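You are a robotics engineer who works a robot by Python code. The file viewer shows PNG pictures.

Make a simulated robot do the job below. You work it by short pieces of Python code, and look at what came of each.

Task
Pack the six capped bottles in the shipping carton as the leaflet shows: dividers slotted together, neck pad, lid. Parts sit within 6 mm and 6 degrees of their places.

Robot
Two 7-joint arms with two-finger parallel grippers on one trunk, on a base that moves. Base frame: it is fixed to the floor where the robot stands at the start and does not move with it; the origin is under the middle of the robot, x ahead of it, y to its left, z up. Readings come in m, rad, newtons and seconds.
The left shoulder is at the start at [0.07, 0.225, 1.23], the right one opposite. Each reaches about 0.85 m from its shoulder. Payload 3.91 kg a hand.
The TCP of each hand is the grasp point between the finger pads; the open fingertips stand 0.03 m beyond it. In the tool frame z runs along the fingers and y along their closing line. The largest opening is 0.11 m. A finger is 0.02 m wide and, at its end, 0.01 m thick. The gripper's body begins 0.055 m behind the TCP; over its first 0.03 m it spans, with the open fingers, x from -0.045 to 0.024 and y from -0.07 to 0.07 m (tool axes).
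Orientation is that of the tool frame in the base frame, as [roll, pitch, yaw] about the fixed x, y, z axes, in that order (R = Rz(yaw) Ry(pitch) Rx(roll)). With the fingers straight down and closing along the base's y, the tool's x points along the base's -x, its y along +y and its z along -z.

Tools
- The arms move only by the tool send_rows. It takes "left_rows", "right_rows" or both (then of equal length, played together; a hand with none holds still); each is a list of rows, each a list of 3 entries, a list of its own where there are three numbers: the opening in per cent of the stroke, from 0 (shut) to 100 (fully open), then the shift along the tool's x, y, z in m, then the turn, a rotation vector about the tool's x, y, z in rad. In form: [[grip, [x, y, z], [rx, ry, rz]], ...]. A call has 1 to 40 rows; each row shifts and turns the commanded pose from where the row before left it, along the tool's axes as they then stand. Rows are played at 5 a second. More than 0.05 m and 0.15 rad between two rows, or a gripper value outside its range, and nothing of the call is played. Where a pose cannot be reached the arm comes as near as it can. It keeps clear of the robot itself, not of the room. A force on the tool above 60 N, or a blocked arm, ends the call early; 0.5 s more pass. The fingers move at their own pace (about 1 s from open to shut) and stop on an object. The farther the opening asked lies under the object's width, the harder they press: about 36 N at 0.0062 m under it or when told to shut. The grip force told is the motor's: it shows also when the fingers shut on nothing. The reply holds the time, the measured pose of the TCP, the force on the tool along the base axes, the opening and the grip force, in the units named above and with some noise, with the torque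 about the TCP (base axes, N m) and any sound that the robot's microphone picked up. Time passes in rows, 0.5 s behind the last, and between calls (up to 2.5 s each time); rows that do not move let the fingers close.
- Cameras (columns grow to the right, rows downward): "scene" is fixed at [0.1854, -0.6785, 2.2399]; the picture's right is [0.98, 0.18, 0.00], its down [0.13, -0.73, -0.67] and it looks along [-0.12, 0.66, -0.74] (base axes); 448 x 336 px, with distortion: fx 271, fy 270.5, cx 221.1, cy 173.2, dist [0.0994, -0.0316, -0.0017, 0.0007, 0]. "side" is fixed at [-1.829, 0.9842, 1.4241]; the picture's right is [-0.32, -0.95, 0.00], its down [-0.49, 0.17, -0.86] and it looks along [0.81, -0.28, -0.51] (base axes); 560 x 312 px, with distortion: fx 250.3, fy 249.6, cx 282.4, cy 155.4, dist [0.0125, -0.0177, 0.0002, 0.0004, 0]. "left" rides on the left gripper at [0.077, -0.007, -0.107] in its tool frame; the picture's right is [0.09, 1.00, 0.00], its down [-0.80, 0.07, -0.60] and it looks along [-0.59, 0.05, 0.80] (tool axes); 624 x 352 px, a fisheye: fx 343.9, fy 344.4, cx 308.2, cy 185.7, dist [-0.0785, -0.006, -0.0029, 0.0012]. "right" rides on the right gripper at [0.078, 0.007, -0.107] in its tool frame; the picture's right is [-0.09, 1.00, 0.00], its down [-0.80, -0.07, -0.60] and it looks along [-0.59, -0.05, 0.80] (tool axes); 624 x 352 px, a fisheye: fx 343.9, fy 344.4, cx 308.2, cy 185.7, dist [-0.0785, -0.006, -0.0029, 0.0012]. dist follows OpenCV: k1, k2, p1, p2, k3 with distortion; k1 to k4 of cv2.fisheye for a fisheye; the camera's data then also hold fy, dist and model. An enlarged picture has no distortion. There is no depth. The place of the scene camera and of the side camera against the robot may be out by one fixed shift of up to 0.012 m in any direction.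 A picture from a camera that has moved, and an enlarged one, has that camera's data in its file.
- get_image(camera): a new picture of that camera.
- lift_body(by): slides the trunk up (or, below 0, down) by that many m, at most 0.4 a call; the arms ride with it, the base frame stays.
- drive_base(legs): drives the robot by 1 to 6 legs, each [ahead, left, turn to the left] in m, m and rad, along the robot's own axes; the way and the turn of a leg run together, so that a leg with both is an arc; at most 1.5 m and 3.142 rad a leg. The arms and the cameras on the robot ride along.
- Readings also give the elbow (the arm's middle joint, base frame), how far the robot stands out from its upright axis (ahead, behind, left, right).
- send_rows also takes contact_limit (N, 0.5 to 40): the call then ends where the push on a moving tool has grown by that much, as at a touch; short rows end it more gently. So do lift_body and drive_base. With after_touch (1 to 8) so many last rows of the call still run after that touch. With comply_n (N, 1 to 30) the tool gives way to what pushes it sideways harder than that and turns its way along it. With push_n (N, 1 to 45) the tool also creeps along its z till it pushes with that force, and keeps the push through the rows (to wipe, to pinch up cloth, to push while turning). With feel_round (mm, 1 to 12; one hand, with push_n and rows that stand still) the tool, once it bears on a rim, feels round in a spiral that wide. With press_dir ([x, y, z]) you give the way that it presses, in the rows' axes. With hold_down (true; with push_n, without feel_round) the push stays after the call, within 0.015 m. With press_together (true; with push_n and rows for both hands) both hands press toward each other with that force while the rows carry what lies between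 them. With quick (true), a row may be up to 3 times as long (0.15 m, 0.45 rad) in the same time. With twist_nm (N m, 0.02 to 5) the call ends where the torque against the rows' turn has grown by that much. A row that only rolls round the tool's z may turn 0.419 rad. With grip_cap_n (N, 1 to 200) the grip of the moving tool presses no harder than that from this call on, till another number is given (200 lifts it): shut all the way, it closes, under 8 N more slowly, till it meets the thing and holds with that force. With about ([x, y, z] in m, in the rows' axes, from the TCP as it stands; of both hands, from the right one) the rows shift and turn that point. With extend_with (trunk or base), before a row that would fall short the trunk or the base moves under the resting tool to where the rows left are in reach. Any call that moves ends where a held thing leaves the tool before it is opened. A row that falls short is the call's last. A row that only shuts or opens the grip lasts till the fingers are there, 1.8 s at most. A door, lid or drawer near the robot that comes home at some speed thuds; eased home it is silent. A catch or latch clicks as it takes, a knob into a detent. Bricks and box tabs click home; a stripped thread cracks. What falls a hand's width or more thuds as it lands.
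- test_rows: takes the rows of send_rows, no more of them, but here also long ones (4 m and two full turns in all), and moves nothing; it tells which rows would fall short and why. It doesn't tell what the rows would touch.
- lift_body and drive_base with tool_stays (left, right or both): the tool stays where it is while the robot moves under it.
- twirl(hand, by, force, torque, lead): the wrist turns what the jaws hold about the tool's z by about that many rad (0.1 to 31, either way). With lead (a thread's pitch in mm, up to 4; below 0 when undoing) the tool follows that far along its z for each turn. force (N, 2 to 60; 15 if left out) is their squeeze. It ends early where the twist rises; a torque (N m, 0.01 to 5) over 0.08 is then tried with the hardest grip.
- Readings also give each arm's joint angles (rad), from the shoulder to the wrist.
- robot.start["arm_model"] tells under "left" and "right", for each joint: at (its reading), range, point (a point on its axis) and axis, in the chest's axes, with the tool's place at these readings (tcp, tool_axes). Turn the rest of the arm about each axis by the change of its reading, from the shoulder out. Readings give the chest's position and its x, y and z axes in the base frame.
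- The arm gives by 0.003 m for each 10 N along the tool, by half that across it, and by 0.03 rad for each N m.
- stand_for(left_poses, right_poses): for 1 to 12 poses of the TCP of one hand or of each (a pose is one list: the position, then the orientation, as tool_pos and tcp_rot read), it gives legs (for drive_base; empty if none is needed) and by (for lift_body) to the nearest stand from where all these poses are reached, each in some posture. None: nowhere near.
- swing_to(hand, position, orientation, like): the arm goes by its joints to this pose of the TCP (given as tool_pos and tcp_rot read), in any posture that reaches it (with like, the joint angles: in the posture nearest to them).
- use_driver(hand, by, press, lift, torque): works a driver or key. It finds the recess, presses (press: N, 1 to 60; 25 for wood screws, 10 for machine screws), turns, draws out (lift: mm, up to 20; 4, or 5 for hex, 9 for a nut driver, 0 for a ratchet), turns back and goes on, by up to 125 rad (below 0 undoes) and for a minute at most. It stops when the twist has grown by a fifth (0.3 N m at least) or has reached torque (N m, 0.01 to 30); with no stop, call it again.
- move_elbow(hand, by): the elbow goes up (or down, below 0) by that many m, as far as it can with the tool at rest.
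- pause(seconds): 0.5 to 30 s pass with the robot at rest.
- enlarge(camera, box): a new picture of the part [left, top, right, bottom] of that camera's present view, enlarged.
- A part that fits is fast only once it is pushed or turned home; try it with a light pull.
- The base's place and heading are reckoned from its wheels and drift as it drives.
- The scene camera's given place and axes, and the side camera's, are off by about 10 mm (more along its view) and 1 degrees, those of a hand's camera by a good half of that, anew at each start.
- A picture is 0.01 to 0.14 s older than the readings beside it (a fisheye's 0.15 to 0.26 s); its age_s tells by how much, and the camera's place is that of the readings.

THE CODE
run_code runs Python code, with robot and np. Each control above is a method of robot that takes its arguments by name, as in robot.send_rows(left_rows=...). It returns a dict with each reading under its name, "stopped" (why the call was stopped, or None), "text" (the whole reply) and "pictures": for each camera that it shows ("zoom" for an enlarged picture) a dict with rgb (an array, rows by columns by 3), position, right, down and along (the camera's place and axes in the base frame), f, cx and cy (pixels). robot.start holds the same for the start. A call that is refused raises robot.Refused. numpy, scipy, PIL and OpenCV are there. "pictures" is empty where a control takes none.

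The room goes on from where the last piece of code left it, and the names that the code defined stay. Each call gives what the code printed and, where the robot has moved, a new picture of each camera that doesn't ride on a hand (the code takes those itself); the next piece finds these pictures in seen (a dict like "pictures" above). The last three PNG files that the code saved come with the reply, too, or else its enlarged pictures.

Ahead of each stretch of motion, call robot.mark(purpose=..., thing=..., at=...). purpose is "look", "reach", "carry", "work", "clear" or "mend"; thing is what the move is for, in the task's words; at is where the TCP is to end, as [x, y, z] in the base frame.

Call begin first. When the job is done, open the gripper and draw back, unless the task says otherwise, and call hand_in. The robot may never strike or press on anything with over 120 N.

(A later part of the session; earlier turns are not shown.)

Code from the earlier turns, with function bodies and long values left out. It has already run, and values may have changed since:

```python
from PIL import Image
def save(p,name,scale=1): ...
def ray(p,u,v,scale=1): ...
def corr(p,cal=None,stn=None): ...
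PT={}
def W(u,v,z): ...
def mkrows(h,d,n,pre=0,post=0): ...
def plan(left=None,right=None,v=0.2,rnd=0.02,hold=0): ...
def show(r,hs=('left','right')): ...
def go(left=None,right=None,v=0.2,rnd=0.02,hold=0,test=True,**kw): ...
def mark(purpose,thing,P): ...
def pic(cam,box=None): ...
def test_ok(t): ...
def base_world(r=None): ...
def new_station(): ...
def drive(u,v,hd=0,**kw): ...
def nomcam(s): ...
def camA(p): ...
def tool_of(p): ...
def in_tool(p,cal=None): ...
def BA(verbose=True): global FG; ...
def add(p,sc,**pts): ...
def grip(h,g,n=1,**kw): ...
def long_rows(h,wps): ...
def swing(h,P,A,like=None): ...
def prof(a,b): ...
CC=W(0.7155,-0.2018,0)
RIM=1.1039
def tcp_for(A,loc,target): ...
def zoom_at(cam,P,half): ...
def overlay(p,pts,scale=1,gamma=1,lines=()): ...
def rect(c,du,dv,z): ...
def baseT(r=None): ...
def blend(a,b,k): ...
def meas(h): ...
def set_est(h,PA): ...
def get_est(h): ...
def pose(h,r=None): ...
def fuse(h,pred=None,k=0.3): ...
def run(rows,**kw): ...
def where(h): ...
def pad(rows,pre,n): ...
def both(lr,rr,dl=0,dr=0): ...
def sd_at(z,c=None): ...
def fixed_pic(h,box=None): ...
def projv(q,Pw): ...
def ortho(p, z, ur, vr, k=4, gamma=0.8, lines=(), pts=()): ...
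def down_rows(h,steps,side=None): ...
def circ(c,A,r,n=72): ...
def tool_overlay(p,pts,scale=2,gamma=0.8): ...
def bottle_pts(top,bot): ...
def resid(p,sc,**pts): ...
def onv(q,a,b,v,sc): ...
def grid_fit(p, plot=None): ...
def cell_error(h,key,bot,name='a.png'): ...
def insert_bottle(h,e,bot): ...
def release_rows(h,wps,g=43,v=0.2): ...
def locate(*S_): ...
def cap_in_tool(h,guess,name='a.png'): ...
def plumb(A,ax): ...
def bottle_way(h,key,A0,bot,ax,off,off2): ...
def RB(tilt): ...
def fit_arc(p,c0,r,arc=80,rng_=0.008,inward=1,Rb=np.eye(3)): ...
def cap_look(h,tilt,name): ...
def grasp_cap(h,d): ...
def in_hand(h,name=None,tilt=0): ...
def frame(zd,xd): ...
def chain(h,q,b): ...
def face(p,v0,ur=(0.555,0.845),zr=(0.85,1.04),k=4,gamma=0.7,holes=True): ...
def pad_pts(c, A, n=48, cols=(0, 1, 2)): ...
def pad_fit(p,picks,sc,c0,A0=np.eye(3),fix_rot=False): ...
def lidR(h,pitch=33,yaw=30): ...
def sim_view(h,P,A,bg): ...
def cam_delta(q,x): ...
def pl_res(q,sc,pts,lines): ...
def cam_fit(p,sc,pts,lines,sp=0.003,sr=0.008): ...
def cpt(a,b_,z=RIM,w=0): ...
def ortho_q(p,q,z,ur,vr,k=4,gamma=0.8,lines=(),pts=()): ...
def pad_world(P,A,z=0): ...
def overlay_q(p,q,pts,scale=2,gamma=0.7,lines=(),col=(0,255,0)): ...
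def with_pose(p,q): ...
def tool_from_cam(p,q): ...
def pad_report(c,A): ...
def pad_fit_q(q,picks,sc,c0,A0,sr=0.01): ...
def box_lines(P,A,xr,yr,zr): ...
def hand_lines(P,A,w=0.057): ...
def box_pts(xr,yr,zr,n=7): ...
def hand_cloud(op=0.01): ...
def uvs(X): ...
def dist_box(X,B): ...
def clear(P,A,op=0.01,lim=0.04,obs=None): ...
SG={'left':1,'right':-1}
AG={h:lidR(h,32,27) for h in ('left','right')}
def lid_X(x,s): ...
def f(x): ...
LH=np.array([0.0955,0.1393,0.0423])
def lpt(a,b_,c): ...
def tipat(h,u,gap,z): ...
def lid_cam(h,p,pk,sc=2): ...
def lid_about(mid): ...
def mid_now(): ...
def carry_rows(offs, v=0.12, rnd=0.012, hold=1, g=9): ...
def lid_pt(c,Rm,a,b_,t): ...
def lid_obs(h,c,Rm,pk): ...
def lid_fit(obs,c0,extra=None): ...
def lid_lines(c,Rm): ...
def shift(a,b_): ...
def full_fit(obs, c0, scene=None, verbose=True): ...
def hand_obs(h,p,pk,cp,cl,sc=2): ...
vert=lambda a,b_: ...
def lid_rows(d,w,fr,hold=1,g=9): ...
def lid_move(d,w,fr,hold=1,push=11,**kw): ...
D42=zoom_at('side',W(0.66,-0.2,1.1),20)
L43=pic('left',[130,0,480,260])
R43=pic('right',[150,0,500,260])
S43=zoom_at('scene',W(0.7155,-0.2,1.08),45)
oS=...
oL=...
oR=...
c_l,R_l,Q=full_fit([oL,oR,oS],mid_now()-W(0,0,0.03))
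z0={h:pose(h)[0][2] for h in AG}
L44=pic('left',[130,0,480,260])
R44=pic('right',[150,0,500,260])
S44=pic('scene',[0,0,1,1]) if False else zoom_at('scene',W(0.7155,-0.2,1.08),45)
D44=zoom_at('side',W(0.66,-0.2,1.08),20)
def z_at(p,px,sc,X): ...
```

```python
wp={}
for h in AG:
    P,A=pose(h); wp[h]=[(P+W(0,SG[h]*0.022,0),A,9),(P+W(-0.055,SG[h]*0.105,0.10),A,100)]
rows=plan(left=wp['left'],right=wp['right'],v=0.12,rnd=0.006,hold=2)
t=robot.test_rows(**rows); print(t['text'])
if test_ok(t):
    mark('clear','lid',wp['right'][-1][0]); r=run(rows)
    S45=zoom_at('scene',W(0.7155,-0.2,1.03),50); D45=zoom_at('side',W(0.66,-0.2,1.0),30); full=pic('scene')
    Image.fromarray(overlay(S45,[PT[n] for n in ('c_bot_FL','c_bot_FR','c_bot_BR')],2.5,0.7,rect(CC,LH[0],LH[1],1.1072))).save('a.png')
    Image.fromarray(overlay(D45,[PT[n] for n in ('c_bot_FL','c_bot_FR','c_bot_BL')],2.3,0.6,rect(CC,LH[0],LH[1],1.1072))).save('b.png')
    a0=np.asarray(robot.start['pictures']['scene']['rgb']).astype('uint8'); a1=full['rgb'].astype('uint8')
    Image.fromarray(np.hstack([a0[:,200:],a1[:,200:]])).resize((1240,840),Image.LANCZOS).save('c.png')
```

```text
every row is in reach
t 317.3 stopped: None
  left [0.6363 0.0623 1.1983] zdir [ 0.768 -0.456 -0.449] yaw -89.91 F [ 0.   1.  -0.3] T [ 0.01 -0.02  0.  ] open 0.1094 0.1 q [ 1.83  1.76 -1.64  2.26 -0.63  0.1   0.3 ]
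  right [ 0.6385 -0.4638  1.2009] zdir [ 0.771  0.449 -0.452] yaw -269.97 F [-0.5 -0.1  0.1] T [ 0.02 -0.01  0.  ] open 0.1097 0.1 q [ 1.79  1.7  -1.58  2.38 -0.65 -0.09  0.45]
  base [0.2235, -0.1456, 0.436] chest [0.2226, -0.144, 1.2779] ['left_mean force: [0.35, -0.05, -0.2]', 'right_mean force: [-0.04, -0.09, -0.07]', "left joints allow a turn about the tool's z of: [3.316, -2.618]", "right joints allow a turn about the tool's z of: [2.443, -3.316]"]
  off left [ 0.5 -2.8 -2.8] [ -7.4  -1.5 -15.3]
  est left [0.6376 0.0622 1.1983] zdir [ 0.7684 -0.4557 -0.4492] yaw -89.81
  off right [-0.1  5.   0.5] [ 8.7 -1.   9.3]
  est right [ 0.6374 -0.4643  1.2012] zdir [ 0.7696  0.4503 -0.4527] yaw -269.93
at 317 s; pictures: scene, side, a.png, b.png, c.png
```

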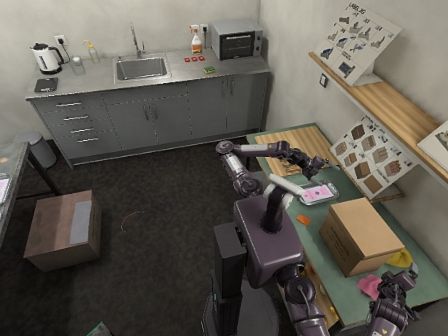

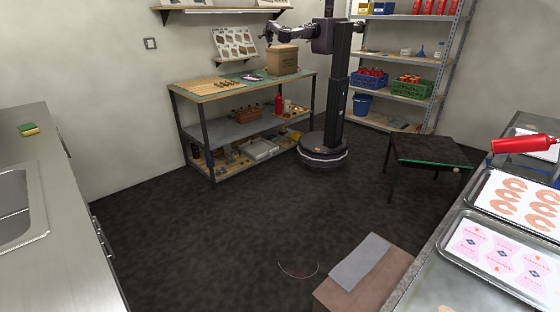

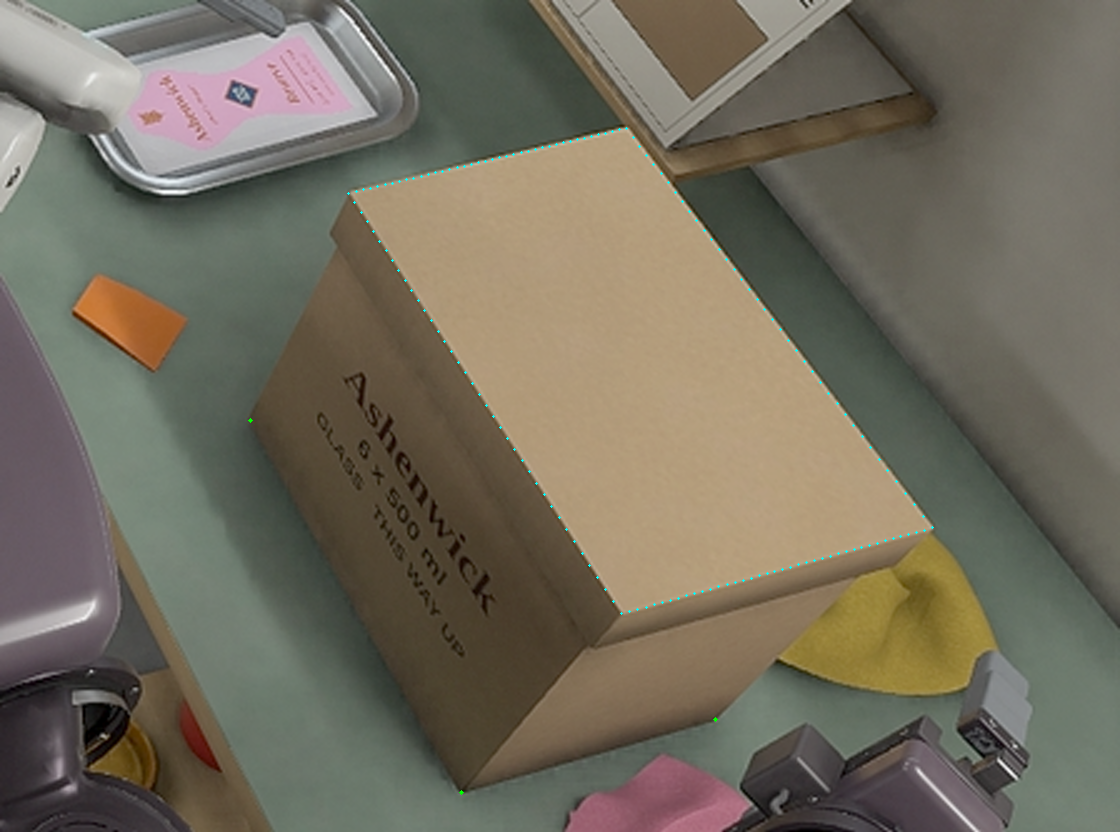

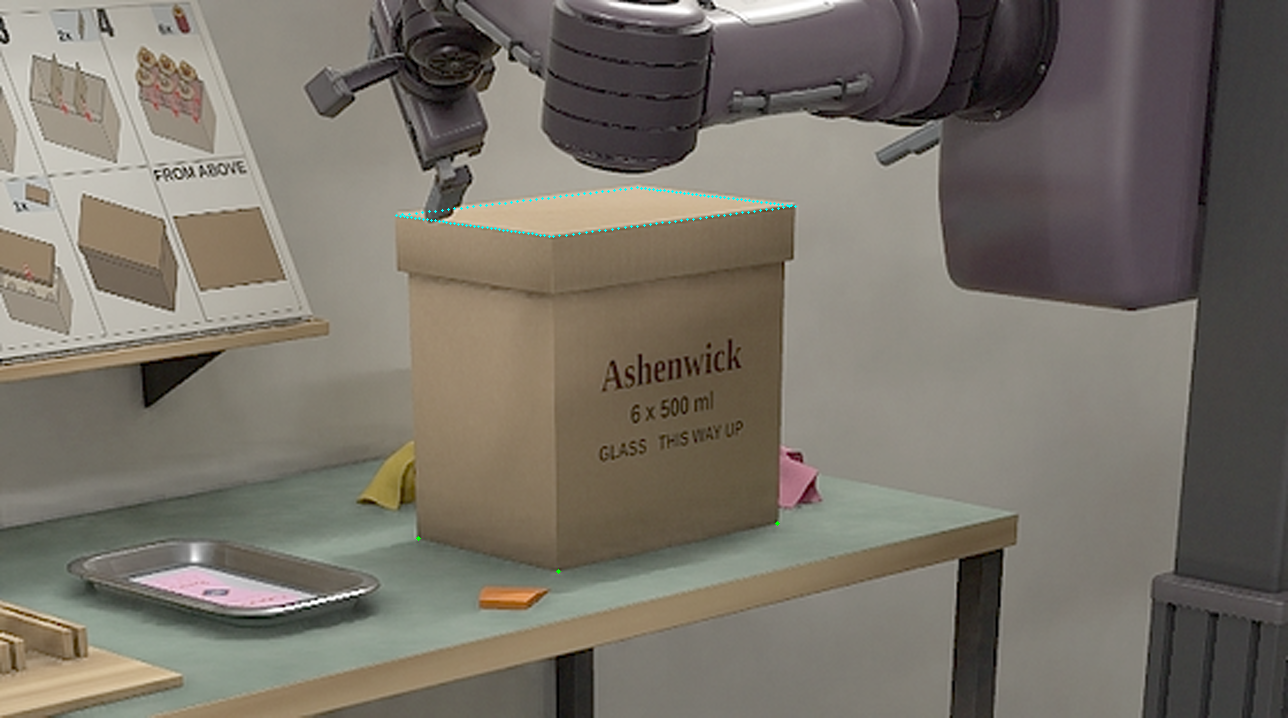

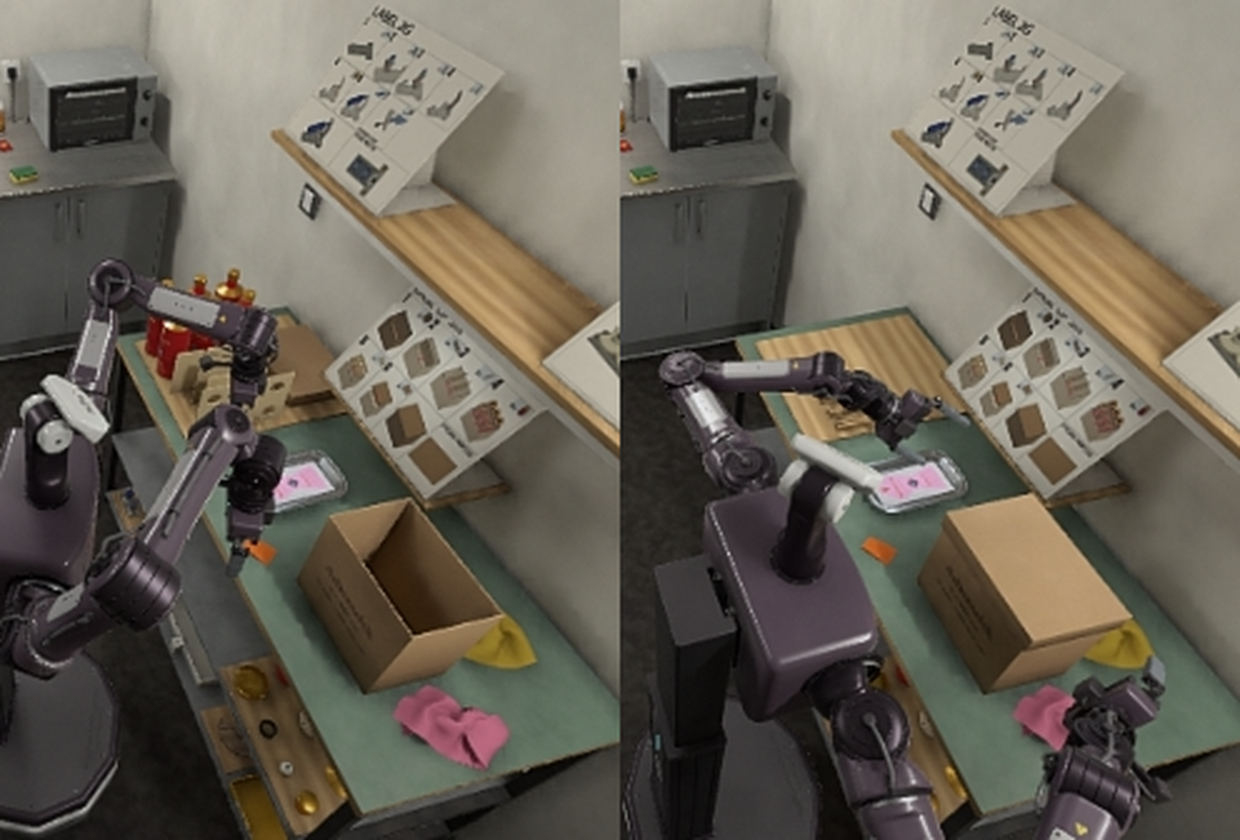

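Request:
hand_in()

```text
Handed in.
```

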